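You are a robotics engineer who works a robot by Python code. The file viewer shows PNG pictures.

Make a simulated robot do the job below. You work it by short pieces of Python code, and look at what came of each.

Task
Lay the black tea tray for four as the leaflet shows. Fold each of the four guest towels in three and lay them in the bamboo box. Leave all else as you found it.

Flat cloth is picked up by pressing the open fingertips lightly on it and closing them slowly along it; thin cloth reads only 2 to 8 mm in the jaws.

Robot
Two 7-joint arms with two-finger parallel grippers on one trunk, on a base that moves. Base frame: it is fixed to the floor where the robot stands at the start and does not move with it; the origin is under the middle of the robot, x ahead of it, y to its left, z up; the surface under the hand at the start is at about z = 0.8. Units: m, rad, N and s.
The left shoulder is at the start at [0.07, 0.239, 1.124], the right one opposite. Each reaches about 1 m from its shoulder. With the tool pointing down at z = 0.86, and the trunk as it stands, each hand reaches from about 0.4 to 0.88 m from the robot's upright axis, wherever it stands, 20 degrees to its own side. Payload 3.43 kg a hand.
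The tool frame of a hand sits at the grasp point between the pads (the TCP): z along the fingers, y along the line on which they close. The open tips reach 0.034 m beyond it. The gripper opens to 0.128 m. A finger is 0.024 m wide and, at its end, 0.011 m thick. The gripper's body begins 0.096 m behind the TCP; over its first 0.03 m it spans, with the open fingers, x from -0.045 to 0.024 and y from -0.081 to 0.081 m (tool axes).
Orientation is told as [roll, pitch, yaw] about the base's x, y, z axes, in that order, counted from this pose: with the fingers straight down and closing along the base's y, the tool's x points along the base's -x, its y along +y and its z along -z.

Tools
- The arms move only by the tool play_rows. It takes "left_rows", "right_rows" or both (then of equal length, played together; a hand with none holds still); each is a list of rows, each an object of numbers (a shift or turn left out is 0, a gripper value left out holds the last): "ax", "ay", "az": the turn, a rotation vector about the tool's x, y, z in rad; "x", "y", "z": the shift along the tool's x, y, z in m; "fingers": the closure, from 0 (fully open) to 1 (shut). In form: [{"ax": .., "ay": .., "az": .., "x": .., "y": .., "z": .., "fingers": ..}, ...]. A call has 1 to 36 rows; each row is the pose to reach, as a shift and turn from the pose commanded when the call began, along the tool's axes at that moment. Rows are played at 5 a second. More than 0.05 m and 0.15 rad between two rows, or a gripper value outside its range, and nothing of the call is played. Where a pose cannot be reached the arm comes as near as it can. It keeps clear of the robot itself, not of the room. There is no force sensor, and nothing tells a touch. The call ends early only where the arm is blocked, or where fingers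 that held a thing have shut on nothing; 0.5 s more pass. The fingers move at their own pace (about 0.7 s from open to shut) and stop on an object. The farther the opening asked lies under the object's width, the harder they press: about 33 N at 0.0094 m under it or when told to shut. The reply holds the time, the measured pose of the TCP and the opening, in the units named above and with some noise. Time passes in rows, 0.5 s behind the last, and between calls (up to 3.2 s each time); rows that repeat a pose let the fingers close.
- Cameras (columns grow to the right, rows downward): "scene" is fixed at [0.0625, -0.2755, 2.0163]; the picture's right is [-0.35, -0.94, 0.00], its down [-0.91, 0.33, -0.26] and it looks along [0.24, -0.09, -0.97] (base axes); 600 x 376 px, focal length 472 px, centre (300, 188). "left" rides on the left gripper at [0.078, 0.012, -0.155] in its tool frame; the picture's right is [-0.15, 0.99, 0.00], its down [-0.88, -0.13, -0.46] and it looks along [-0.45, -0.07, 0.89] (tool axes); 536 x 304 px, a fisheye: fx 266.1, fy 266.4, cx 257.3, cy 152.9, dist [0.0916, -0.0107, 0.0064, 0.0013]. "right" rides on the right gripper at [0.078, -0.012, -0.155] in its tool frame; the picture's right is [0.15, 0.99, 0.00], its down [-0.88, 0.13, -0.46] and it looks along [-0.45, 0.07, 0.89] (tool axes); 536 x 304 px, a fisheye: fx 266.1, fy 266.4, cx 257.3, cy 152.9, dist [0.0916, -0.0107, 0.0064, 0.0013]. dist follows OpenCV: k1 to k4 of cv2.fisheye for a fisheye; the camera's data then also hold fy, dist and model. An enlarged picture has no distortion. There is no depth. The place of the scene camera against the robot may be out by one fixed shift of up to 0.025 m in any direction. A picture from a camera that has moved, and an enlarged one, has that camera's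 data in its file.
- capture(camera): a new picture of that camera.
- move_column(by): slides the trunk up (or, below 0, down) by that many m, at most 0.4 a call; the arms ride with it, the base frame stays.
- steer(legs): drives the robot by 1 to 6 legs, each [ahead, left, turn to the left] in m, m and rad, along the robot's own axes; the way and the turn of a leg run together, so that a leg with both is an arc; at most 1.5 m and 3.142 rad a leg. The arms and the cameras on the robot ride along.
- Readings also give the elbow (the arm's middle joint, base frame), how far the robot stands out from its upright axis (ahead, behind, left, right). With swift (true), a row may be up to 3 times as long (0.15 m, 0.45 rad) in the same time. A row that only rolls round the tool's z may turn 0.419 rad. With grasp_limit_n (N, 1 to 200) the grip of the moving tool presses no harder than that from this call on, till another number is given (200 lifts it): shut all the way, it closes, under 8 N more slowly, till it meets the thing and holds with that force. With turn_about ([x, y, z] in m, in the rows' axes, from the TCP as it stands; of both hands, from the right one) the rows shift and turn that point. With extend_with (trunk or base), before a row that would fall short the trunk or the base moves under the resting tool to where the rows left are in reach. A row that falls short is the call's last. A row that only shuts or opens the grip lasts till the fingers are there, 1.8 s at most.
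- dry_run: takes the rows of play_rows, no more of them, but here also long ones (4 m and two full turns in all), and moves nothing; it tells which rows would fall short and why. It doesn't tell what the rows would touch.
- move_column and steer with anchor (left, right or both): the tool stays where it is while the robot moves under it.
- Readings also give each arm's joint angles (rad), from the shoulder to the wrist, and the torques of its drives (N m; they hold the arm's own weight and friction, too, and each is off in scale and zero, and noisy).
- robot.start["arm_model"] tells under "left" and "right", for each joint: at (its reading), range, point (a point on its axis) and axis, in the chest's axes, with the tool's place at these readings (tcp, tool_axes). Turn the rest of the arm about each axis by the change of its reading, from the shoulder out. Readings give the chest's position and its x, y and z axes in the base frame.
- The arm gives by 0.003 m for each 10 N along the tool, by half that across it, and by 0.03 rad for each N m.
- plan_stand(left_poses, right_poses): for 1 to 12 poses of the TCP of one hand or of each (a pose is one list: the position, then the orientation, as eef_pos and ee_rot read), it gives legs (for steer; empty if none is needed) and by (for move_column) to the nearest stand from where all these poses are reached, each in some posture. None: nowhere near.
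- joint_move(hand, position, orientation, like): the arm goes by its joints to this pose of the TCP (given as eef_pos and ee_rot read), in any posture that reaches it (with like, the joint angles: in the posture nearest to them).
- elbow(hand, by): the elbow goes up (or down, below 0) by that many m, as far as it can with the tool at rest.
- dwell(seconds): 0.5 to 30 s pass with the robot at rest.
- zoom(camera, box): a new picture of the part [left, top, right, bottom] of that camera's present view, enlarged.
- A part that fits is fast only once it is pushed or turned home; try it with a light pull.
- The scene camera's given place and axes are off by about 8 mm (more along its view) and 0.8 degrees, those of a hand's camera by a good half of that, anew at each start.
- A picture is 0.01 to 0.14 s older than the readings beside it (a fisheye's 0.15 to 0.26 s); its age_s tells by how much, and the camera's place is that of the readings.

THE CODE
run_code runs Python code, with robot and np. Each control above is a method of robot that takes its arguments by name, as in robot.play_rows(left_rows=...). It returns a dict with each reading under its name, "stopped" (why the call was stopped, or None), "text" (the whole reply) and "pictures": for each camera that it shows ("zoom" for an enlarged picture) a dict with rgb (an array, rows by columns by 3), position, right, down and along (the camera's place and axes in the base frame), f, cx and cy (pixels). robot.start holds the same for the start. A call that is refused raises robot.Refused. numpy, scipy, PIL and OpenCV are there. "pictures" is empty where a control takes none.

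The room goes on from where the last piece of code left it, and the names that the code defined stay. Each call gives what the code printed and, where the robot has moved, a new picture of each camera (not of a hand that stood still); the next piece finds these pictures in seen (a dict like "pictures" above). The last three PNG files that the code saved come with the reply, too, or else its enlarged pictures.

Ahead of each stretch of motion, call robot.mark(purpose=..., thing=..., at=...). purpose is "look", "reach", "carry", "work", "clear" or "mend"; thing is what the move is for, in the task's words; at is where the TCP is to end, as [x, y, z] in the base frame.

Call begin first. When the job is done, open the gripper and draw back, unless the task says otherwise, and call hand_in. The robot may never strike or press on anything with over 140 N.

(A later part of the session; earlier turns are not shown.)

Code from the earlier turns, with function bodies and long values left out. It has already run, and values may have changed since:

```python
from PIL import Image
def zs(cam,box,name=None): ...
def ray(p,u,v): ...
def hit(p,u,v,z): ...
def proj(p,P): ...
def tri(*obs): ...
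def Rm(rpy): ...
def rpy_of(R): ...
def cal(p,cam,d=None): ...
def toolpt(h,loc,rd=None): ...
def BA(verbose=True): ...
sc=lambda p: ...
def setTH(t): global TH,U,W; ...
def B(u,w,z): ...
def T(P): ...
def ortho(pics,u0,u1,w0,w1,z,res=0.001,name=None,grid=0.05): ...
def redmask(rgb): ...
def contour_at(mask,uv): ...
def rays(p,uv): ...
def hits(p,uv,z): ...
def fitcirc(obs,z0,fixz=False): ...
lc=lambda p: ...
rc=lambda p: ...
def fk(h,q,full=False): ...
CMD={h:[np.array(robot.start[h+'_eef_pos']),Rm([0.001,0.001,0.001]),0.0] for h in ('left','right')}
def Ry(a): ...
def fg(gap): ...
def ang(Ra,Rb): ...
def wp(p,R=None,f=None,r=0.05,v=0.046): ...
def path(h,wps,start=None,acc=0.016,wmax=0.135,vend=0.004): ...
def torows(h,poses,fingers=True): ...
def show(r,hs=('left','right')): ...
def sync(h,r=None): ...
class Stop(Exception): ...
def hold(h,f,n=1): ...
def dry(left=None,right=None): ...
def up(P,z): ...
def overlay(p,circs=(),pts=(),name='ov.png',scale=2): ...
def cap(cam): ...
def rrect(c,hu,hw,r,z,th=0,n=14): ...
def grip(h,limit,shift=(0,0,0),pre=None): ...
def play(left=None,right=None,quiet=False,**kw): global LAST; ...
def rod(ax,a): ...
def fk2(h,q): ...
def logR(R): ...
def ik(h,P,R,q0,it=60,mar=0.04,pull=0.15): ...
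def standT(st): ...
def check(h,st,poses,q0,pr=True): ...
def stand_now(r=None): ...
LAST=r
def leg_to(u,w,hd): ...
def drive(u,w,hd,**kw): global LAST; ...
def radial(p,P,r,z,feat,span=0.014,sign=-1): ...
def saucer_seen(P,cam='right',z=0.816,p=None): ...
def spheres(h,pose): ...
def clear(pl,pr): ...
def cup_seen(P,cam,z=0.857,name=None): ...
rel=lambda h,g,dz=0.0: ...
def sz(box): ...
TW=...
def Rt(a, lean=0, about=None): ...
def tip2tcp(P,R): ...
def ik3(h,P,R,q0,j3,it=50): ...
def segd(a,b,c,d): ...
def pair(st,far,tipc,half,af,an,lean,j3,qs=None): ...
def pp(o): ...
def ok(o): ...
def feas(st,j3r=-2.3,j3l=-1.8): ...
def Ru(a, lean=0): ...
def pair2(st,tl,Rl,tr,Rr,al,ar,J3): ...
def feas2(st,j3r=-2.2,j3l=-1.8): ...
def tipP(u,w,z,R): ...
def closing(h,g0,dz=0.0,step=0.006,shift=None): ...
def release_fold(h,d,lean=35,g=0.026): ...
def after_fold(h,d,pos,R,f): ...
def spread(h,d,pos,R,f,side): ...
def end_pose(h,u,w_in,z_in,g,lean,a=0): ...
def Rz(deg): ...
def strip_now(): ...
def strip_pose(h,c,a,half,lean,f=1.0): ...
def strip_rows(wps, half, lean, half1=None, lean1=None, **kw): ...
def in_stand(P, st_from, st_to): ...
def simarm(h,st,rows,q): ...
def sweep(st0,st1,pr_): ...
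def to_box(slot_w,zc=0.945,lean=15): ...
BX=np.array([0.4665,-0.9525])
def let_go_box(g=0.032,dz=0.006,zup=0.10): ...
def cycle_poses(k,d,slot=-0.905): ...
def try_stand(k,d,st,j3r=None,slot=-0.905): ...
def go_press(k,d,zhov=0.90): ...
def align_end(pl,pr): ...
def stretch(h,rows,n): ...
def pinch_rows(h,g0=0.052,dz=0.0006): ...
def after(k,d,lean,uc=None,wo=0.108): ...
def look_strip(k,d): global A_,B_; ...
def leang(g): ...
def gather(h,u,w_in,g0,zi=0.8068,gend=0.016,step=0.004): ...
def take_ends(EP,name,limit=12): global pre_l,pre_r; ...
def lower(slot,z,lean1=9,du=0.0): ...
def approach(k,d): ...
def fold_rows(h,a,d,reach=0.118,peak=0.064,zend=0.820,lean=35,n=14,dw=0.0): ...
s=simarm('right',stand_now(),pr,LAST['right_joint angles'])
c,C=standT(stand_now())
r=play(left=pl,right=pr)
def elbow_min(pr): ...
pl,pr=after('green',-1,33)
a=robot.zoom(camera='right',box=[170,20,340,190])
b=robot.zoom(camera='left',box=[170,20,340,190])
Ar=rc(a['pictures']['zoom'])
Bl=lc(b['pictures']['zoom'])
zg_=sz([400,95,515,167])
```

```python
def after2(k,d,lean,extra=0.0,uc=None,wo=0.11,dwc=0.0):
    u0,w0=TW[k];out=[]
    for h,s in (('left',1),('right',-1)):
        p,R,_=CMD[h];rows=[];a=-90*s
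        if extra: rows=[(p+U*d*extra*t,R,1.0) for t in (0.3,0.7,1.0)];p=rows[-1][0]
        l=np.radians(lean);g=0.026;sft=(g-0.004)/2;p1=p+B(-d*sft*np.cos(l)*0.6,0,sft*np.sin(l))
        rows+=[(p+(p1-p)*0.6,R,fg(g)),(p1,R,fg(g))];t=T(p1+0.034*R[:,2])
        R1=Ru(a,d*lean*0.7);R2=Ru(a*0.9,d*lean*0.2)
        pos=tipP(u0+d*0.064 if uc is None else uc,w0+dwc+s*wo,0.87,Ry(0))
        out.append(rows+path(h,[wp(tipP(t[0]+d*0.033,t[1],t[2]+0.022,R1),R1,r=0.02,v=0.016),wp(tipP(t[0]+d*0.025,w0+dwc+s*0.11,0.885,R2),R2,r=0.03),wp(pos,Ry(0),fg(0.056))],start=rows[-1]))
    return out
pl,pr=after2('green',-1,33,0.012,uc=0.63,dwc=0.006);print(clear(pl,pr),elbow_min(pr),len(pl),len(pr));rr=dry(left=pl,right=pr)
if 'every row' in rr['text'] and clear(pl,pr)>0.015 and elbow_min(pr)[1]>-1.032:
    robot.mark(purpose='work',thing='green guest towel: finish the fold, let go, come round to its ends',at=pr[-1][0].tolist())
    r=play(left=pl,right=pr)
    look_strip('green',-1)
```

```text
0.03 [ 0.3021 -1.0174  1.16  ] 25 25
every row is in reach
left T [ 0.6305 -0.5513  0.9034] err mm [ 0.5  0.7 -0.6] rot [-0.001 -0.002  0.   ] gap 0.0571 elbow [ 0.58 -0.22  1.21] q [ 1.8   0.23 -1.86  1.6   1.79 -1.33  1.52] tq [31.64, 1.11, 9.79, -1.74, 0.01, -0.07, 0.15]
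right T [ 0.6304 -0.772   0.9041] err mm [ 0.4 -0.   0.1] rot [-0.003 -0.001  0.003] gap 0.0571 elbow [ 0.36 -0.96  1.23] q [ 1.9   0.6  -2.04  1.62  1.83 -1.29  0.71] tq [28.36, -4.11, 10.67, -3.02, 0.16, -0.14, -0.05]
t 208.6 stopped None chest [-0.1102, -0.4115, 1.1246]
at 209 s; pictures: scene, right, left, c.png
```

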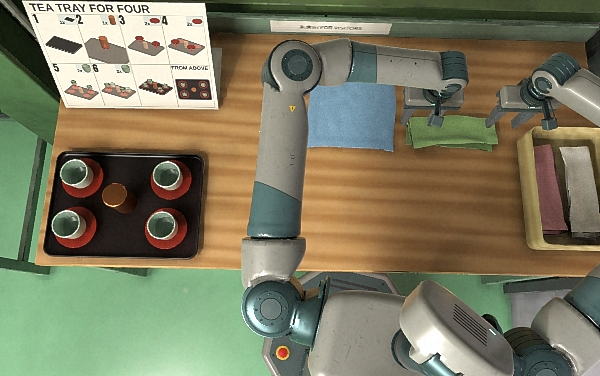

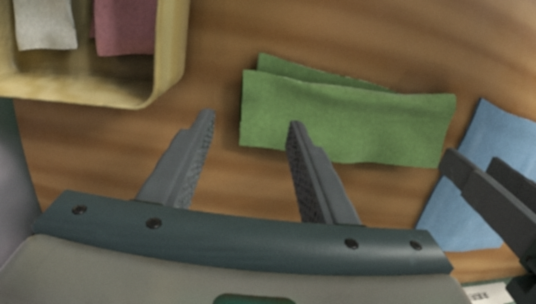

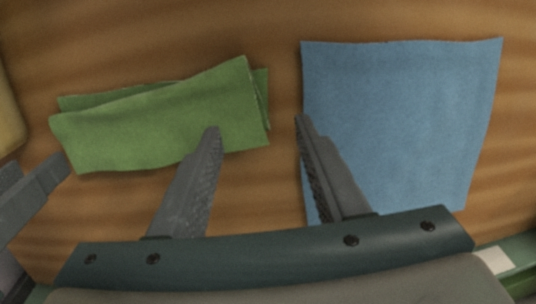

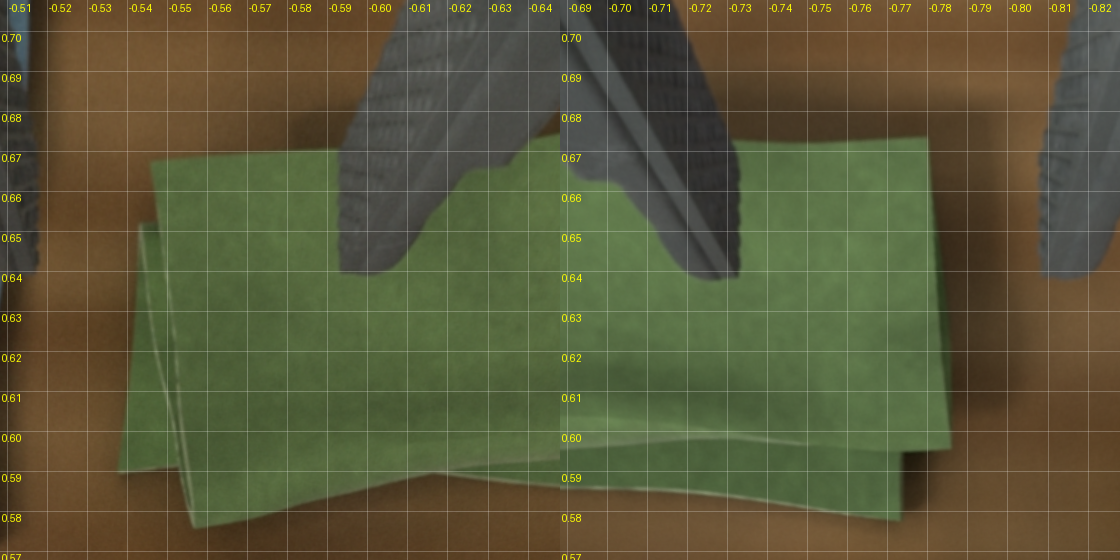

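```python
zg_=sz([400,100,505,166]);Lz=lc(robot.zoom(camera='left',box=[30,30,300,200])['pictures']['zoom']);Rz_=rc(robot.zoom(camera='right',box=[220,30,470,190])['pictures']['zoom'])
```

```text
at 209 s; pictures: 272_zoom.png, 273_zoom.png, 274_zoom.png
```

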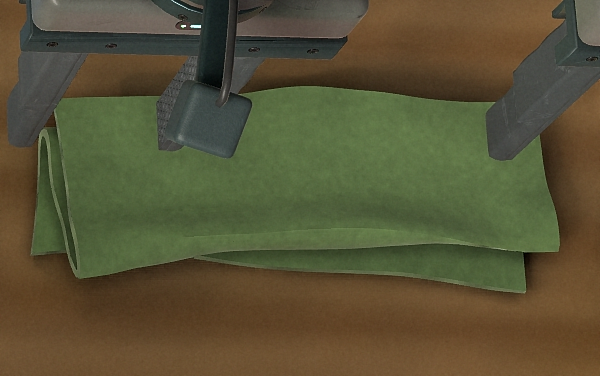

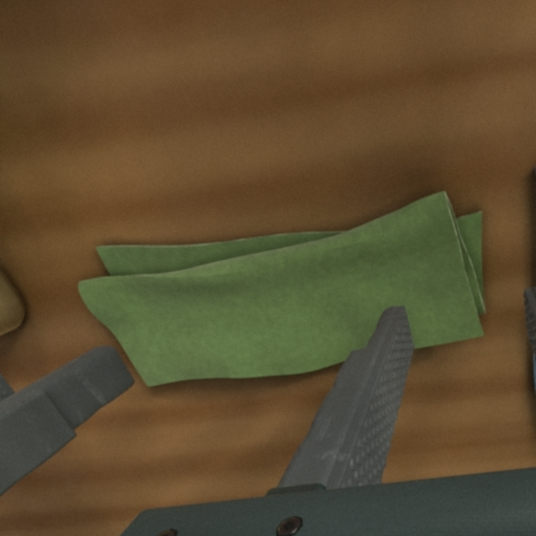

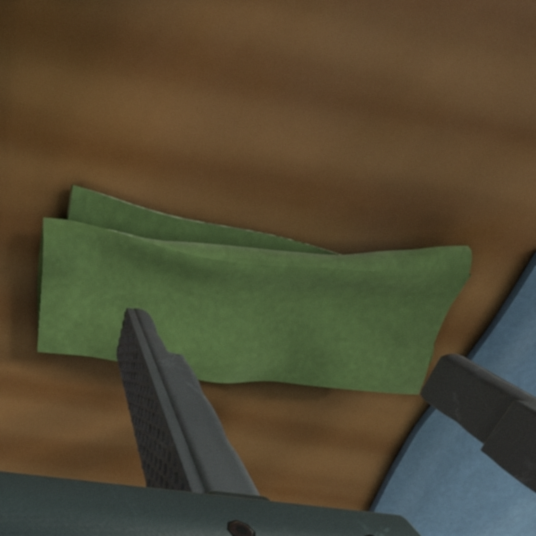

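```python
for nm,obs in (('C right',[(zg_,526,293),(Lz,96,246),(Rz_,74,185)]),('apex right',[(zg_,559,250),(Lz,79,284),(Rz_,44,217)]),('apex left',[(zg_,79,278),(Lz,445,191),(Rz_,470,247)]),('C left',[(zg_,32,255),(Lz,483,211)]),('A left',[(zg_,55,99),(Lz,483,335),(Rz_,421,394)]),('A right',[(Lz,148,386),(Rz_,38,352)]),('crease2 left',[(zg_,42,129),(Lz,485,313)])):
    X,e=tri(*obs);print(nm,T(X),e)
```

```text
C right [ 0.5781 -0.7717  0.8045] [0.0013, 0.0009, 0.0007]
apex right [ 0.5959 -0.7847  0.8152] [0.0013, 0.0014, 0.0009]
apex left [ 0.5769 -0.5554  0.8113] [0.0006, 0.0008, 0.0006]
C left [ 0.5923 -0.536   0.7985] [0.0002, 0.0002]
A left [ 0.6636 -0.545   0.8209] [0.0006, 0.0008, 0.0003]
A right [ 0.6719 -0.7791  0.8162] [0.0001, 0.0001]
crease2 left [ 0.6572 -0.5429  0.7996] [0.0002, 0.0002]
at 209 s; pictures: none, as the robot has not moved
```

```python
r=take_ends({'left':(0.623,-0.591,0.058),'right':(0.628,-0.736,0.059)},'green')
```

```text
every row is in reach
left T [ 0.623  -0.5577  0.8393] err mm [0.  0.2 2.5] rot [-0.002 -0.002 -0.002] gap 0.0571 elbow [ 0.58 -0.2   1.17] q [ 1.7   0.28 -1.89  1.67  1.67 -1.15  1.56] tq [28.74, 0.27, 8.01, -0.54, 0.0, 0.0, 0.17]
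right T [ 0.6283 -0.7692  0.8395] err mm [0.3 0.4 2.7] rot [ 0.003 -0.001  0.003] gap 0.0602 elbow [ 0.36 -0.97  1.18] q [ 1.77  0.64 -2.03  1.59  1.84 -1.16  0.64] tq [25.77, -3.47, 9.93, -2.31, 0.23, 0.05, -0.04]
t 210.2 stopped None chest [-0.111, -0.4109, 1.1244]
left outer corner [ 0.6232 -0.5228  0.8005]
right outer corner [ 0.6285 -0.8055  0.8005]
left T [ 0.6233 -0.5735  0.8393] err mm [0.3 1.  1.7] rot [-0.006 -0.    -0.002] gap 0.0157 elbow [ 0.58 -0.18  1.15] q [ 1.66  0.32 -1.85  1.7   1.62 -1.04  1.56] tq [27.73, 0.35, 7.89, -0.69, 0.01, -0.04, 0.16]
right T [ 0.6289 -0.7511  0.8401] err mm [0.9 1.4 2.5] rot [ 0.002 -0.003  0.003] gap 0.0134 elbow [ 0.35 -0.98  1.17] q [ 1.73  0.67 -1.98  1.58  1.93 -1.1   0.56] tq [26.16, -0.41, 8.43, -2.34, -0.01, -0.24, 0.0]
t 214.9 stopped None chest [-0.1109, -0.4106, 1.1256]
at 215 s; pictures: scene, right, left, c.png
```

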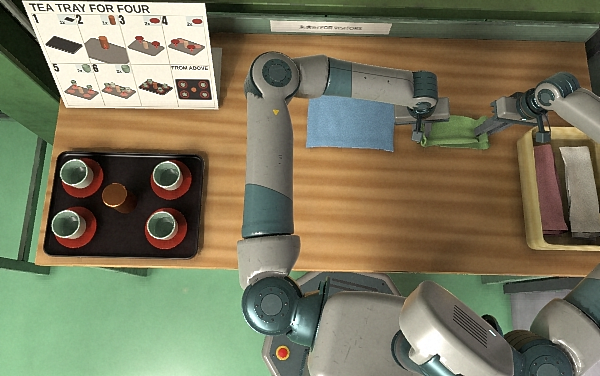

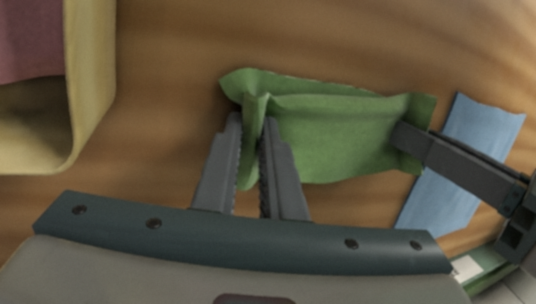

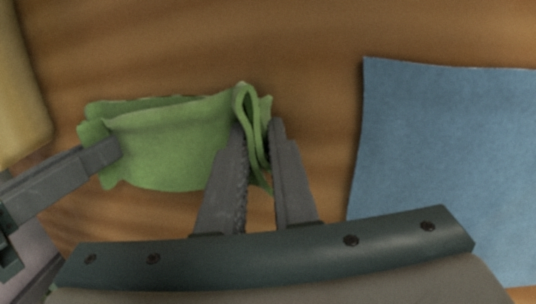

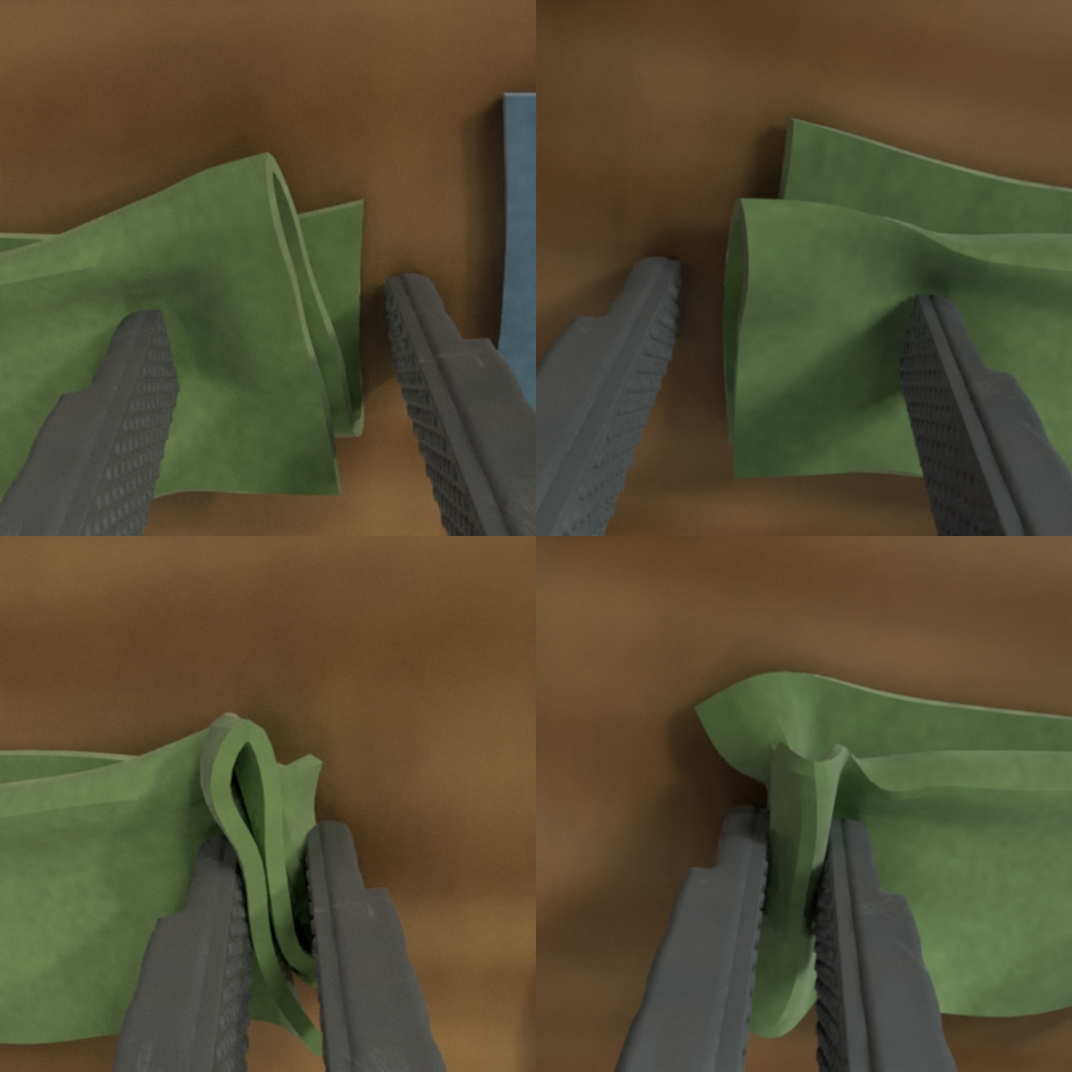

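```python
SB=(0.02,-0.415,-59)
robot.mark(purpose='carry',thing='folded green guest towel to the bamboo box',at=B(BX[0]-0.09,-0.995,0.978).tolist())
r=to_box(-0.995)
print([T(x) if i==0 else x for i,x in enumerate(strip_now())])
a=robot.zoom(camera='left',box=[40,30,370,230]);b=robot.zoom(camera='right',box=[150,30,470,230])
```

```text
every row is in reach
left T [ 0.8274 -0.4261  0.9773] err mm [ 0.6  0.5 -0.5] rot [-0.001 -0.005  0.001] gap 0.0106 elbow [ 0.58 -0.19  1.18] q [ 1.71  0.3  -1.64  0.78  1.94 -1.65 -0.04] tq [36.54, 0.6, 7.18, -0.34, 0.15, -0.03, 0.08]
right T [ 0.7056 -0.5562  0.9777] err mm [ 0.2  0.8 -0.1] rot [-0.001  0.002  0.004] gap 0.0112 elbow [ 0.42 -0.83  1.28] q [ 1.98  0.26 -2.01  1.48  2.   -1.05  1.61] tq [29.26, 2.35, 9.81, -4.91, 0.22, 0.06, 0.08]
t 219.7 stopped None chest [-0.1091, -0.4107, 1.1251]
elbow sweep -0.9757118570482242
leg [-0.02  -0.003 -0.821]
[  0.021  -0.414 -59.858   1.125] None []
left T [ 0.5499 -0.9995  0.9776] err mm [0. 0. 0.] rot [0. 0. 0.] gap 0.0106 elbow [ 0.56 -0.66  1.18] q [ 1.71  0.3  -1.64  0.78  1.94 -1.65 -0.04] tq [36.64, -0.16, 7.83, -1.05, 0.22, -0.2, 0.1]
right T [ 0.3716 -0.9972  0.9775] err mm [0. 0. 0.] rot [0. 0. 0.] gap 0.0109 elbow [-0.02 -0.97  1.28] q [ 1.98  0.26 -2.01  1.48  2.   -1.05  1.61] tq [29.96, 1.41, 9.71, -5.31, 0.25, -0.11, 0.03]
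t 222.5 stopped None chest [-0.1253, -0.3992, 1.1251]
[array([ 0.4608, -0.9984,  0.9447]), np.float64(-90.78304084827927), np.float64(0.08044688624074246)]
at 223 s; pictures: scene, right, left, 286_zoom.png, 287_zoom.png
```

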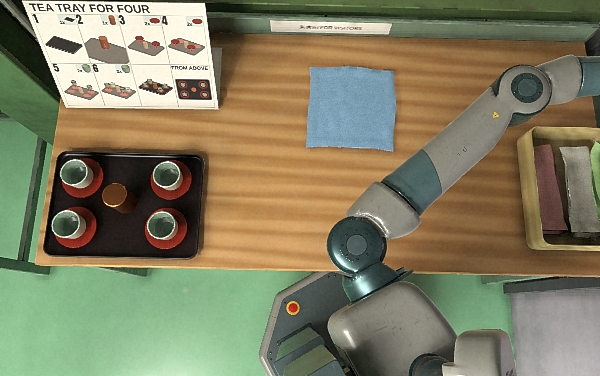

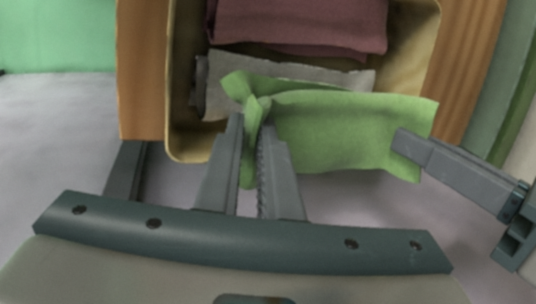

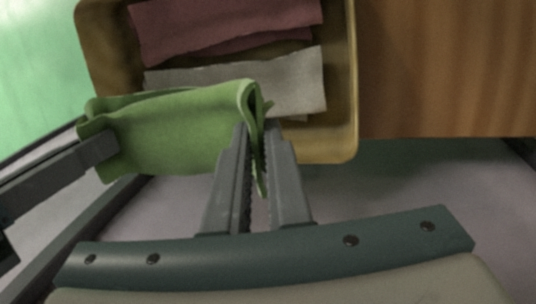

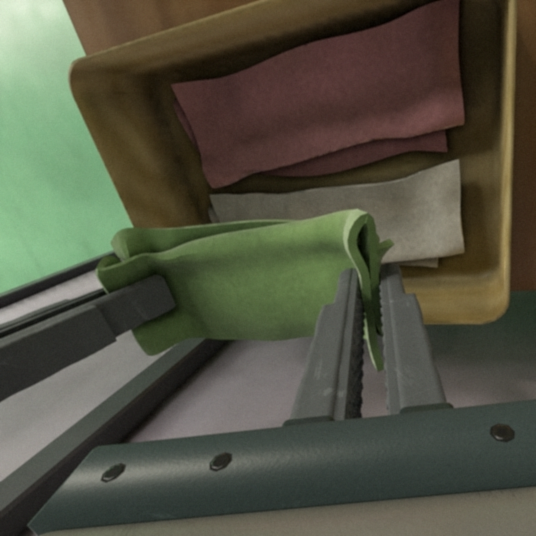

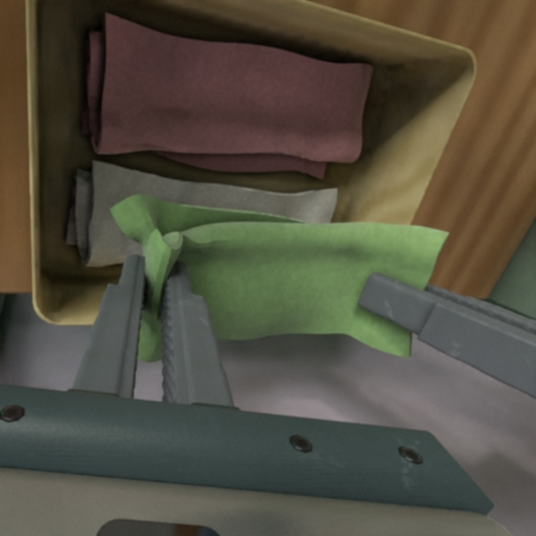

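```python
print(LAST['t'],[T(x) if i==0 else x for i,x in enumerate(strip_now())])
pl,pr=lower(-0.997,0.837)
robot.mark(purpose='carry',thing='folded green guest towel into the bamboo box',at=pr[-1][0].tolist())
r=play(left=pl,right=pr)
a=robot.zoom(camera='left',box=[40,30,370,230]);b=robot.zoom(camera='right',box=[150,30,470,230]);zb=sz([500,120,600,255])
```

```text
222.5 [array([ 0.4608, -0.9984,  0.9447]), np.float64(-90.78304084827927), np.float64(0.08044688624074246)]
every row is in reach
left T [ 0.5529 -0.9968  0.8709] err mm [-0.3  0.2  0.3] rot [-0.003  0.005  0.   ] gap 0.0106 elbow [ 0.57 -0.65  1.13] q [ 1.6   0.34 -1.71  0.91  1.83 -1.47  0.02] tq [35.99, 0.71, 7.46, -0.75, -0.22, -0.21, 0.19]
right T [ 0.3798 -0.9968  0.8705] err mm [ 0.   0.2 -0.1] rot [ 0.001 -0.003  0.002] gap 0.0109 elbow [ 0.02 -0.98  1.22] q [ 1.84  0.17 -2.08  1.39  1.93 -1.02  1.62] tq [30.79, 2.2, 9.14, -3.93, 0.27, -0.29, 0.04]
t 224.9 stopped None chest [-0.1256, -0.3993, 1.1261]
at 225 s; pictures: scene, right, left, 291_zoom.png, 292_zoom.png, 293_zoom.png
```

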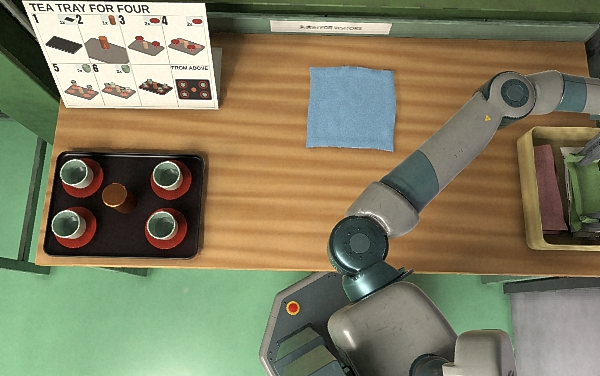

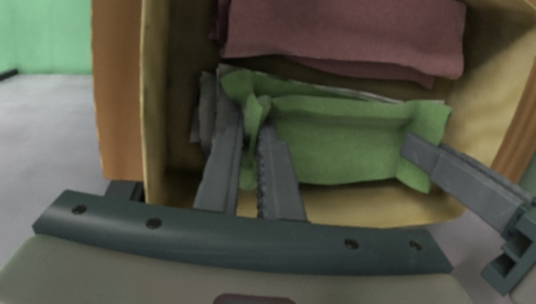

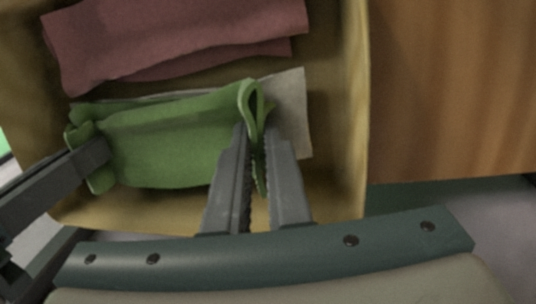

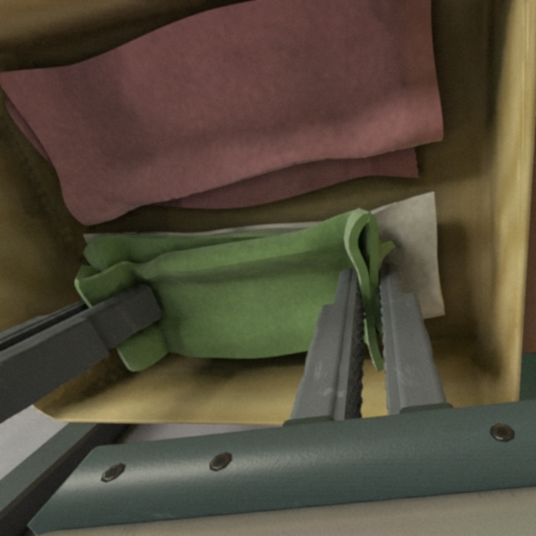

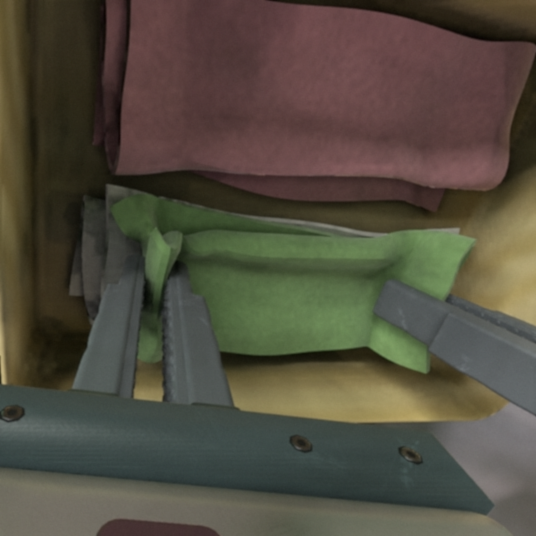

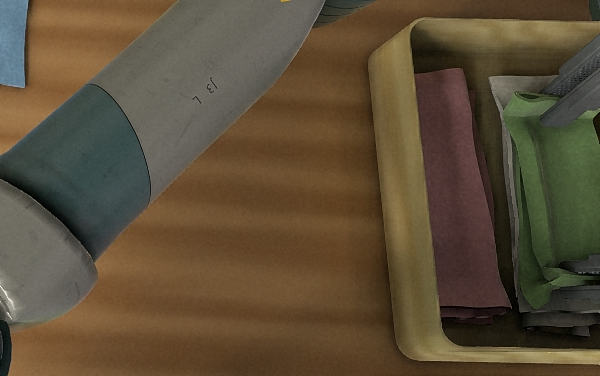

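```python
pl,pr=let_go_box(g=0.04,dz=0.007,zup=0.088)
robot.mark(purpose='clear',thing='folded green guest towel',at=pr[-1][0].tolist())
r=play(left=pl,right=pr)
a=robot.zoom(camera='left',box=[70,20,350,200]);b=robot.zoom(camera='right',box=[170,20,450,200]);zb=sz([500,120,600,255])
```

```text
left T [ 0.5794 -0.9973  0.9585] err mm [-0.6 -0.3 -0.1] rot [-0.002  0.006  0.   ] gap 0.0395 elbow [ 0.56 -0.66  1.17] q [ 1.7   0.32 -1.65  0.78  1.84 -1.63 -0.05] tq [37.53, -0.58, 7.01, -0.64, 0.17, -0.24, 0.11]
right T [ 0.3531 -0.997   0.9585] err mm [-0.1  0.  -0.1] rot [ 0.001 -0.003  0.002] gap 0.0398 elbow [-0.02 -0.97  1.28] q [ 1.97  0.24 -2.02  1.47  2.   -1.13  1.6 ] tq [30.31, 0.85, 10.18, -5.03, 0.3, -0.07, 0.04]
t 227.2 stopped None chest [-0.1257, -0.3994, 1.1241]
at 227 s; pictures: scene, right, left, 296_zoom.png, 297_zoom.png, 298_zoom.png
```

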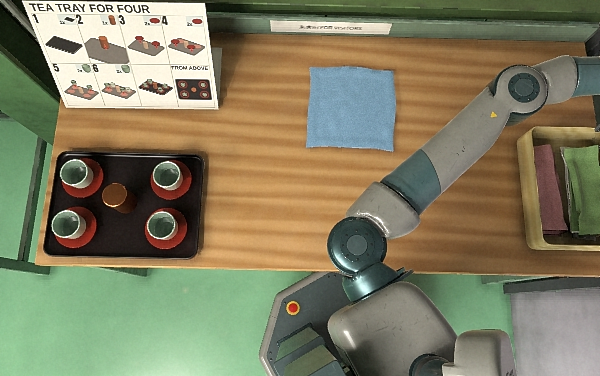

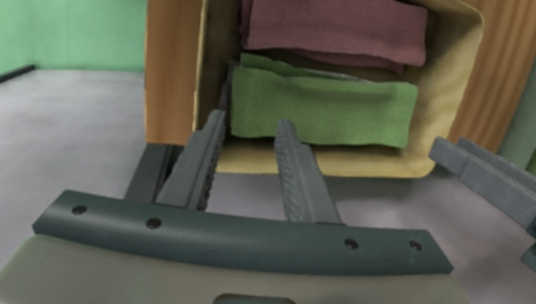

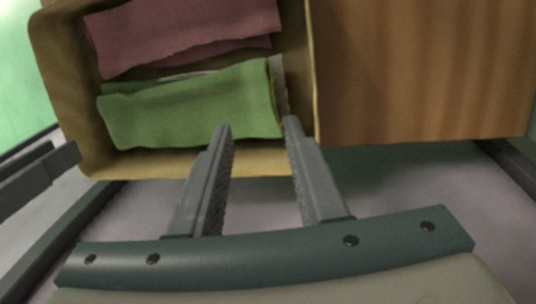

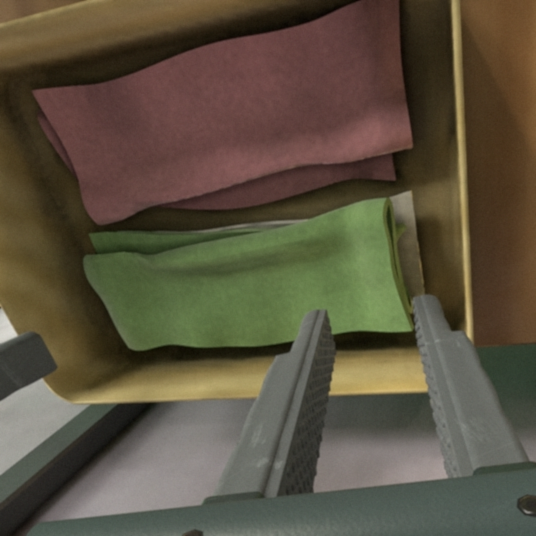

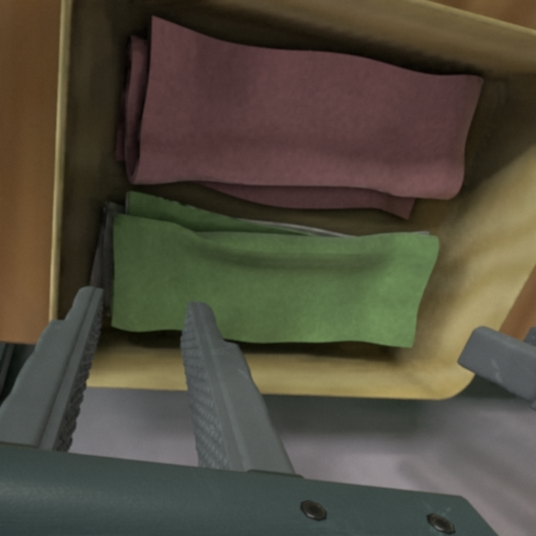

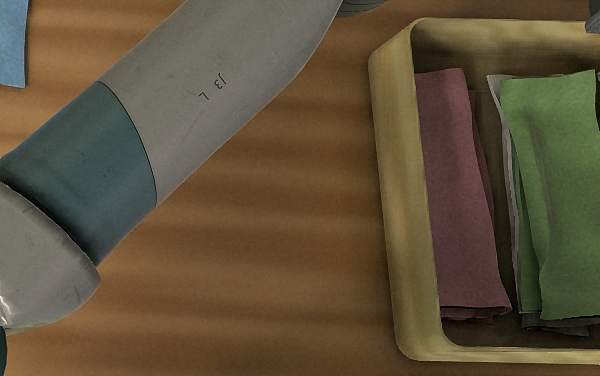

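```python
A_=lc(a['pictures']['zoom']);B_=rc(b['pictures']['zoom'])
for nm,obs in (('green C near',[(A_,89,234),(B_,127,191)]),('green apex near',[(A_,84,257),(B_,115,214)]),('green apex far',[(A_,389,198),(B_,439,237),(zb,502,81)]),('green A far',[(A_,411,331),(B_,412,347)]),('green A near',[(A_,131,349),(B_,111,326)]),
  ('pink A near',[(A_,32,90),(B_,152,16)]),('pink apex far',[(A_,413,148),(B_,459,195),(zb,462,68)]),('pink C far',[(A_,395,181),(B_,409,219)]),('pink apex near',[(A_,97,222),(B_,131,183)])):
    X,e=tri(*obs);print(nm,T(X),e)
for st in [(0.02,-0.39,0),(0.02,-0.40,-3)]: try_stand('blue',-1,st)
print(T(CMD['left'][0]),np.hypot(*(T(CMD['left'][0])[:2]-stand_now()[:2])))
```

```text
green C near [ 0.3545 -0.9515  0.8299] [0.0009, 0.0009]
green apex near [ 0.3479 -0.9657  0.836 ] [0.0014, 0.0014]
green apex far [ 0.5775 -0.9512  0.8404] [0.0013, 0.0017, 0.0023]
green A far [ 0.5839 -1.0325  0.8566] [0.0006, 0.0006]
green A near [ 0.3532 -1.042   0.8362] [0.0013, 0.0013]
pink A near [ 0.3574 -0.8621  0.8286] [0.0005, 0.0005]
pink apex far [ 0.5943 -0.9244  0.8242] [0.0041, 0.0021, 0.0028]
pink C far [ 0.5779 -0.9461  0.8076] [0.0007, 0.0007]
pink apex near [ 0.3575 -0.9462  0.8214] [0.0003, 0.0003]
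blue -1 (0.02, -0.39, 0) None  | l e 0.000 marg j4 0.20 j4min 0.73 | r e 0.000 marg j4 0.19 j4min 1.18 elb -0.825 sweep -0.981
blue -1 (0.02, -0.4, -3) None  | l e 0.000 marg j4 0.14 j4min 0.74 | r e 0.000 marg j4 0.25 j4min 1.09 elb -0.822 sweep -0.981
[ 0.58   -0.997   0.9586] 0.807669789762471
at 227 s; pictures: none, as the robot has not moved
```

```python
robot.mark(purpose='reach',thing='blue guest towel',at=B(0.68,-0.41,0.958).tolist())
r=drive(0.015,-0.395,-2.5)
TW['blue']=np.array([0.702,-0.386])   # pinch line 4 mm nearer the far edge, so the top layer does not overhang
r=approach('blue',-1)
```

```text
leg [-0.016  0.014  1.001]
[ 0.014 -0.393 -3.823  1.124] None []
left T [ 0.8112 -0.2591  0.9588] err mm [0. 0. 0.] rot [0. 0. 0.] gap 0.0395 elbow [ 0.52 -0.09  1.17] q [ 1.7   0.31 -1.65  0.78  1.84 -1.63 -0.06] tq [37.26, -0.35, 7.28, -0.35, 0.09, -0.2, 0.18]
right T [ 0.6839 -0.4457  0.9586] err mm [0. 0. 0.] rot [0. 0. 0.] gap 0.0398 elbow [ 0.46 -0.74  1.28] q [ 1.97  0.24 -2.03  1.47  2.   -1.13  1.6 ] tq [30.46, 1.82, 10.35, -4.31, 0.27, 0.06, 0.01]
t 230.2 stopped None chest [-0.1208, -0.3759, 1.1241]
[0.03, 0.03]
elbow -0.7345852195600905
every row is in reach
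left T [ 0.7418 -0.3109  0.8378] err mm [-0.2  0.1  2.5] rot [-0.003 -0.002  0.002] gap 0.0515 elbow [ 0.52 -0.06  1.12] q [ 1.57  0.38 -1.71  1.27  1.61 -1.44 -0.61] tq [30.69, -0.46, 8.16, -0.77, -0.03, 0.01, 0.07]
right T [ 0.7419 -0.4612  0.8381] err mm [-0.1 -0.2  2.8] rot [ 0.     0.    -0.004] gap 0.0518 elbow [ 0.49 -0.69  1.14] q [ 1.64  0.12 -1.87  1.07  1.77 -1.35 -0.72] tq [29.22, -0.64, 8.07, -2.63, 0.16, 0.0, -0.04]
t 235.3 stopped None chest [-0.1218, -0.3752, 1.124]
at 235 s; pictures: scene, right, left, a.png, b.png
```

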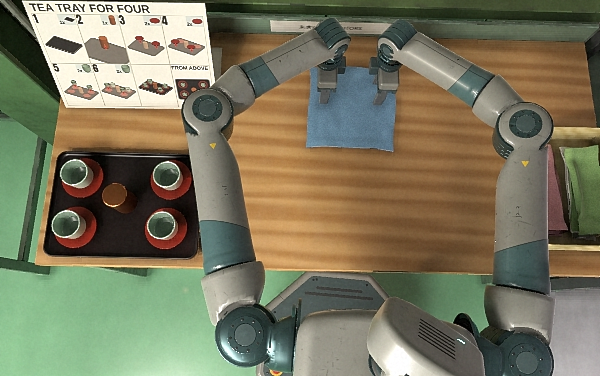

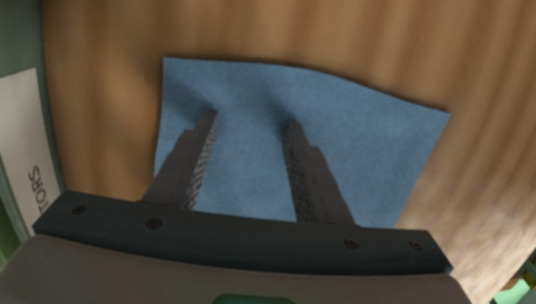

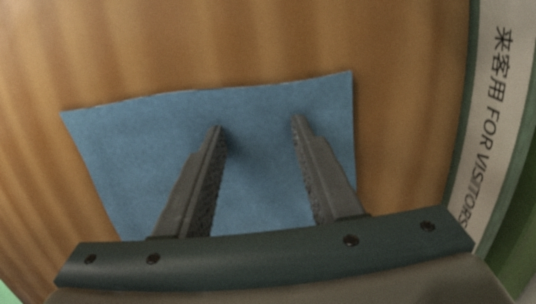

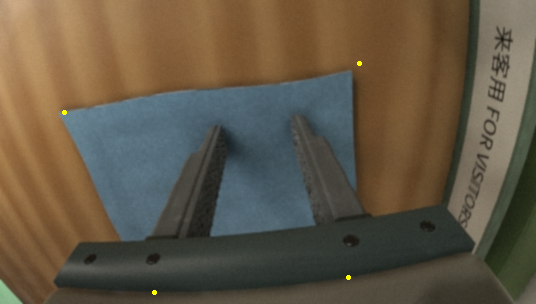

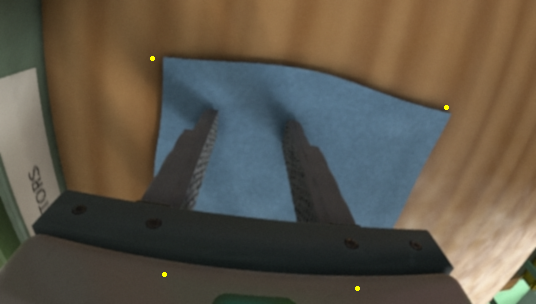

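```python
robot.mark(purpose='work',thing='blue guest towel: pinch the first crease',at=CMD['right'][0].tolist())
r=play(left=closing('left',0.052,0.0005,0.0075),right=closing('right',0.052,0.0006,0.0075),grasp_limit_n=25)
a0_=robot.zoom(camera='left',box=[70,30,380,200])['pictures']['zoom'];b0_=robot.zoom(camera='right',box=[150,30,460,200])['pictures']['zoom']
pl=fold_rows('left',-90,-1,reach=0.135,peak=0.066,lean=33,n=15,dw=0.004);pr=fold_rows('right',90,-1,reach=0.135,peak=0.066,lean=33,n=15,dw=0.004);rr=dry(left=pl,right=pr)
if 'every row' in rr['text'] and all(0.003<r[h+'_finger_gap']<0.012 for h in CMD):
    robot.mark(purpose='work',thing='blue guest towel: fold in three',at=pr[-1][0].tolist())
    r=play(left=pl,right=pr)
    a=robot.zoom(camera='right',box=[170,20,340,190]);b=robot.zoom(camera='left',box=[170,20,340,190])
    Image.fromarray(np.vstack([np.hstack([a0_['rgb'],b0_['rgb']]),np.hstack([b['pictures']['zoom']['rgb'],a['pictures']['zoom']['rgb']])])).save('c.png')
```

```text
left T [ 0.7417 -0.3111  0.8379] err mm [-0.3 -0.1  2.1] rot [-0.001 -0.007  0.002] gap 0.0048 elbow [ 0.52 -0.06  1.12] q [ 1.57  0.38 -1.71  1.28  1.6  -1.44 -0.61] tq [31.36, -0.02, 7.21, 0.21, 0.18, -0.51, 0.2]
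right T [ 0.7423 -0.4609  0.8383] err mm [0.3 0.1 2.4] rot [-0.001 -0.004 -0.001] gap 0.005 elbow [ 0.49 -0.69  1.14] q [ 1.64  0.12 -1.87  1.07  1.76 -1.35 -0.72] tq [29.89, 2.18, 8.15, -2.78, -0.06, -0.13, 0.01]
t 242.3 stopped None chest [-0.1214, -0.3753, 1.1238]
every row is in reach
left T [ 0.5881 -0.3068  0.848 ] err mm [-0.4  0.2 -0.5] rot [-0. -0.  0.] gap 0.0042 elbow [0.49 0.02 1.13] q [ 1.6   0.57 -1.86  2.26  0.84 -1.49  0.29] tq [26.5, 0.54, 8.68, 2.0, -0.7, -0.5, 0.11]
right T [ 0.5885 -0.4567  0.848 ] err mm [ 0.   0.3 -0.5] rot [ 0.002  0.005 -0.002] gap 0.0042 elbow [ 0.47 -0.76  1.2 ] q [ 1.78  0.29 -2.06  2.13  0.93 -1.27  0.4 ] tq [25.51, 0.4, 9.54, -0.9, -0.3, -0.42, -0.04]
t 246.3 stopped None chest [-0.1216, -0.3752, 1.1277]
at 246 s; pictures: scene, right, left, c.png
```

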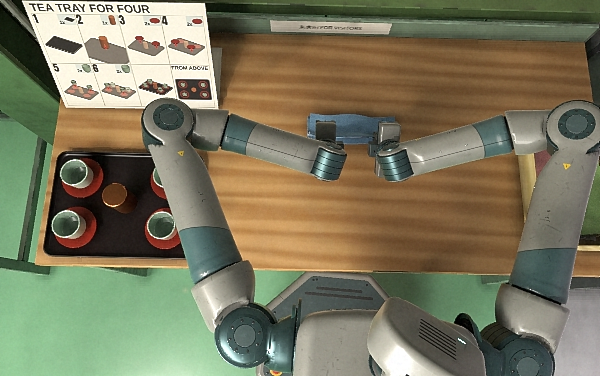

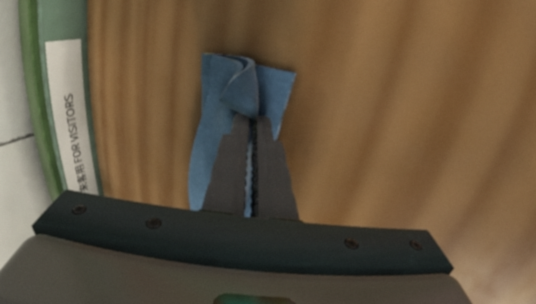

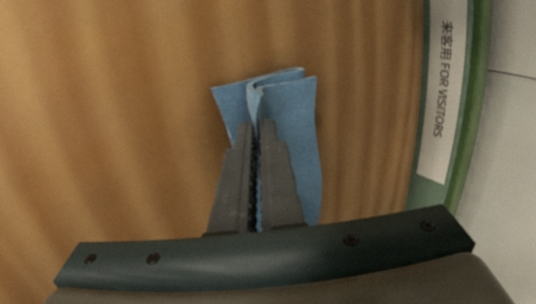

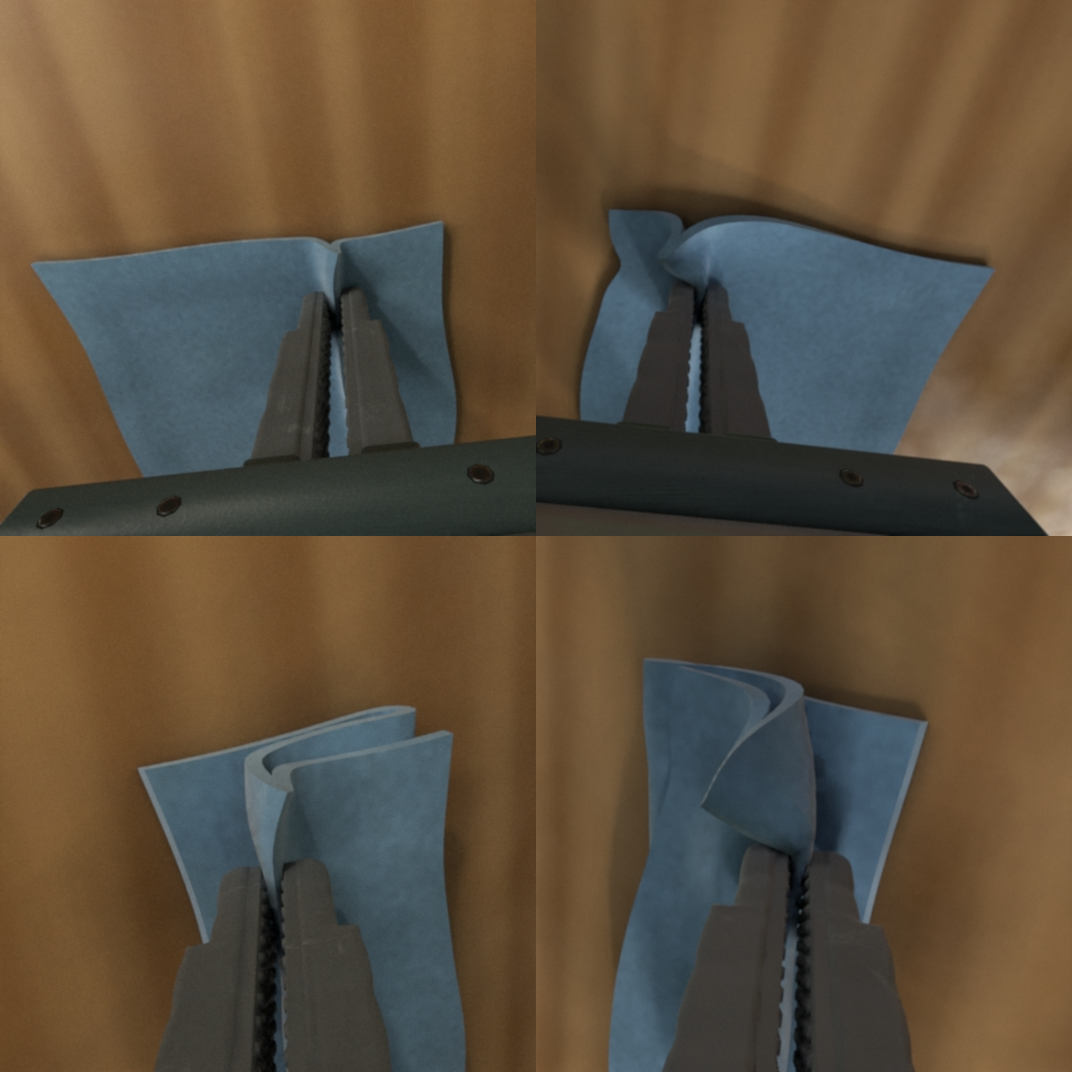

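```python
Ar=rc(a['pictures']['zoom']);Bl=lc(b['pictures']['zoom'])
print('left: C edge',T(hit(Bl,139,232,0.803)),'crease2',T(hit(Bl,415,172,0.807)),'A edge',T(hit(Bl,452,196,0.816)),'B bulge',T(hit(Bl,245,224,0.816)),'apex',T(hit(Bl,292,256,0.835)))
print('right: C edge',T(hit(Ar,391,185,0.803)),'A edge',T(hit(Ar,108,122,0.816)),'bulge',T(hit(Ar,268,152,0.818)),'apex',T(hit(Ar,165,272,0.842)))
print('before: ',T(hit(lc(a0_),32,263,0.803)),T(hit(rc(b0_),457,268,0.803)))
print(T(toolpt('left',[0,0,0.034],r)))
zg_=sz([300,95,405,161]);ortho([zg_],0.55,0.71,-0.54,-0.24,0.81,0.0004,'a.png',0.02);
```

```text
left: C edge [ 0.5836 -0.2666  0.803 ] crease2 [ 0.6701 -0.2699  0.807 ] A edge [ 0.6757 -0.2773  0.816 ] B bulge [ 0.6063 -0.2686  0.816 ] apex [ 0.6068 -0.274   0.835 ]
right: C edge [ 0.5872 -0.5035  0.803 ] A edge [ 0.6684 -0.5038  0.816 ] bulge [ 0.6144 -0.5065  0.818 ] apex [ 0.6239 -0.4777  0.842 ]
before:  [ 0.5972 -0.2657  0.803 ] [ 0.5951 -0.5012  0.803 ]
[ 0.6066 -0.3068  0.8195]
at 246 s; pictures: a.png
```

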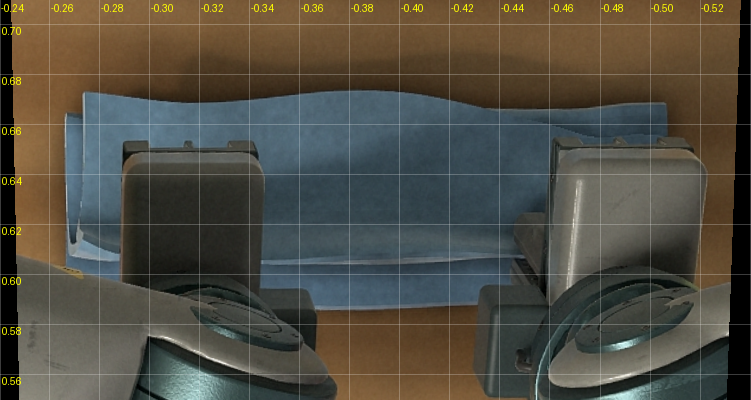

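```python
pl,pr=after2('blue',-1,33,0.0,uc=0.629,dwc=0.0);print(clear(pl,pr),elbow_min(pr),len(pl),len(pr));rr=dry(left=pl,right=pr)
if 'every row' in rr['text'] and clear(pl,pr)>0.015:
    robot.mark(purpose='clear',thing='blue guest towel: let go of the crease, come round to its ends',at=pr[-1][0].tolist())
    r=play(left=pl,right=pr)
    TW['blue']=np.array([0.690,-0.386]);look_strip('blue',-1)
    zg_=sz([300,100,405,166]);Image.fromarray(zg_['rgb']).save('d.png')
```

```text
0.03 [ 0.4456 -0.7934  1.2442] 22 22
every row is in reach
left T [ 0.6287 -0.2759  0.9033] err mm [-0.3  0.1 -0.7] rot [-0.003  0.001  0.001] gap 0.0571 elbow [0.48 0.03 1.17] q [ 1.7   0.6  -1.7   1.78  1.66 -1.48  1.24] tq [29.37, -0.98, 9.99, -0.29, 0.07, -0.17, 0.2]
right T [ 0.6293 -0.4958  0.9038] err mm [ 0.3  0.2 -0.2] rot [-0.003  0.001  0.   ] gap 0.0543 elbow [ 0.46 -0.77  1.24] q [ 1.88  0.33 -1.99  1.64  1.86 -1.25  1.13] tq [29.29, 0.03, 10.36, -3.56, 0.26, -0.18, -0.06]
t 251.5 stopped None chest [-0.1212, -0.3754, 1.1241]
at 251 s; pictures: scene, right, left, c.png, d.png
```

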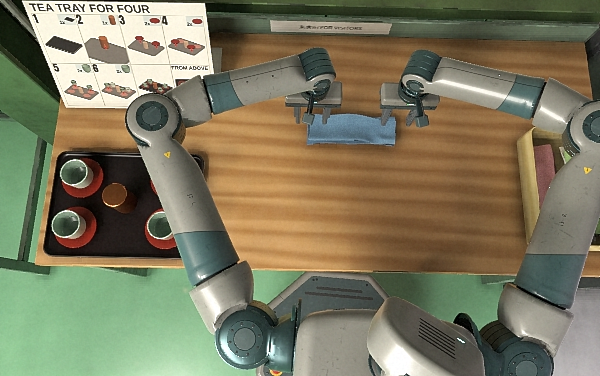

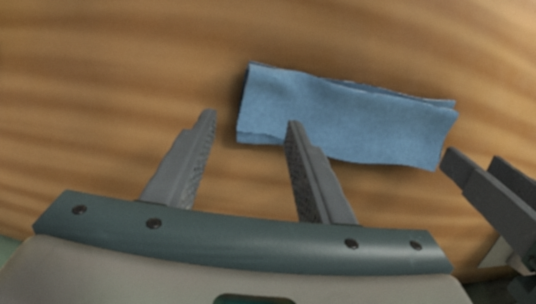

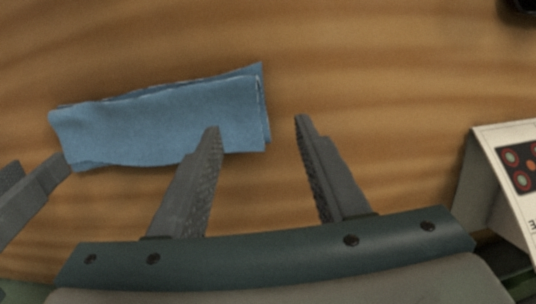

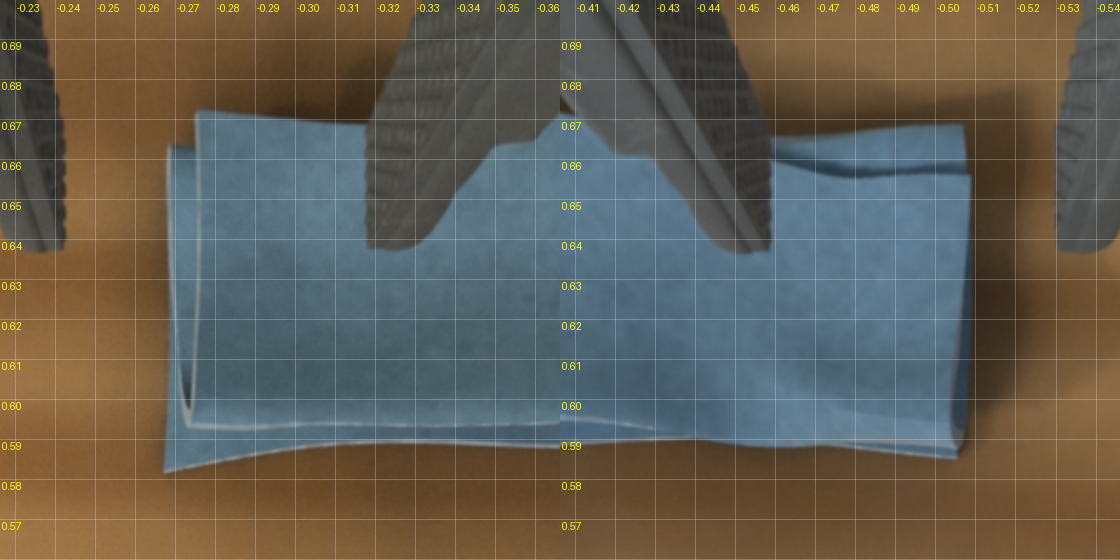

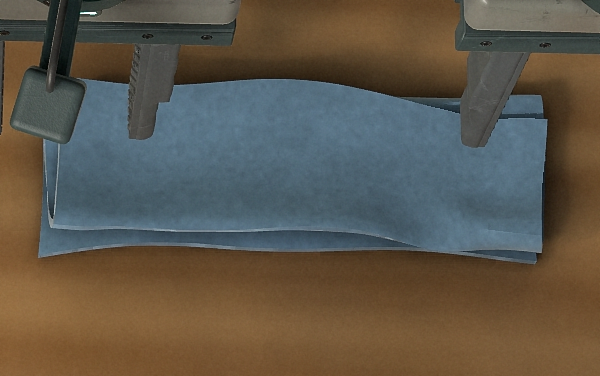

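```python
r=take_ends({'left':(0.628,-0.318,0.057),'right':(0.627,-0.460,0.056)},'blue')
```

```text
every row is in reach
left T [ 0.6271 -0.2854  0.8392] err mm [-0.9 -0.   2.4] rot [-0.006  0.002  0.001] gap 0.0574 elbow [0.48 0.05 1.12] q [ 1.57  0.65 -1.71  1.79  1.59 -1.31  1.21] tq [26.86, -0.06, 8.2, 0.25, 0.05, -0.23, 0.05]
right T [ 0.6268 -0.492   0.8397] err mm [-0.2  0.2  2.9] rot [0.003 0.001 0.003] gap 0.0543 elbow [ 0.46 -0.8   1.19] q [ 1.77  0.39 -2.    1.66  1.79 -1.09  1.11] tq [26.21, -0.09, 9.18, -2.22, 0.25, -0.1, -0.11]
t 253.0 stopped None chest [-0.122, -0.3751, 1.1246]
left outer corner [ 0.627  -0.2507  0.8001]
right outer corner [ 0.6268 -0.5253  0.8009]
left T [ 0.6273 -0.3022  0.8398] err mm [-0.7 -0.7  2.2] rot [-0.01  -0.001  0.003] gap 0.0146 elbow [0.47 0.06 1.11] q [ 1.52  0.68 -1.66  1.8   1.61 -1.22  1.17] tq [26.47, 1.45, 6.86, 0.15, -0.44, -0.87, 0.19]
right T [ 0.6269 -0.476   0.84  ] err mm [-0.1  0.5  2.4] rot [ 0.005 -0.006 -0.002] gap 0.0148 elbow [ 0.46 -0.82  1.17] q [ 1.72  0.43 -1.94  1.67  1.8  -1.01  1.08] tq [26.04, 1.11, 8.83, -1.69, 0.11, -0.39, -0.02]
t 257.5 stopped None chest [-0.1224, -0.375, 1.1243]
at 258 s; pictures: scene, right, left, c.png
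```

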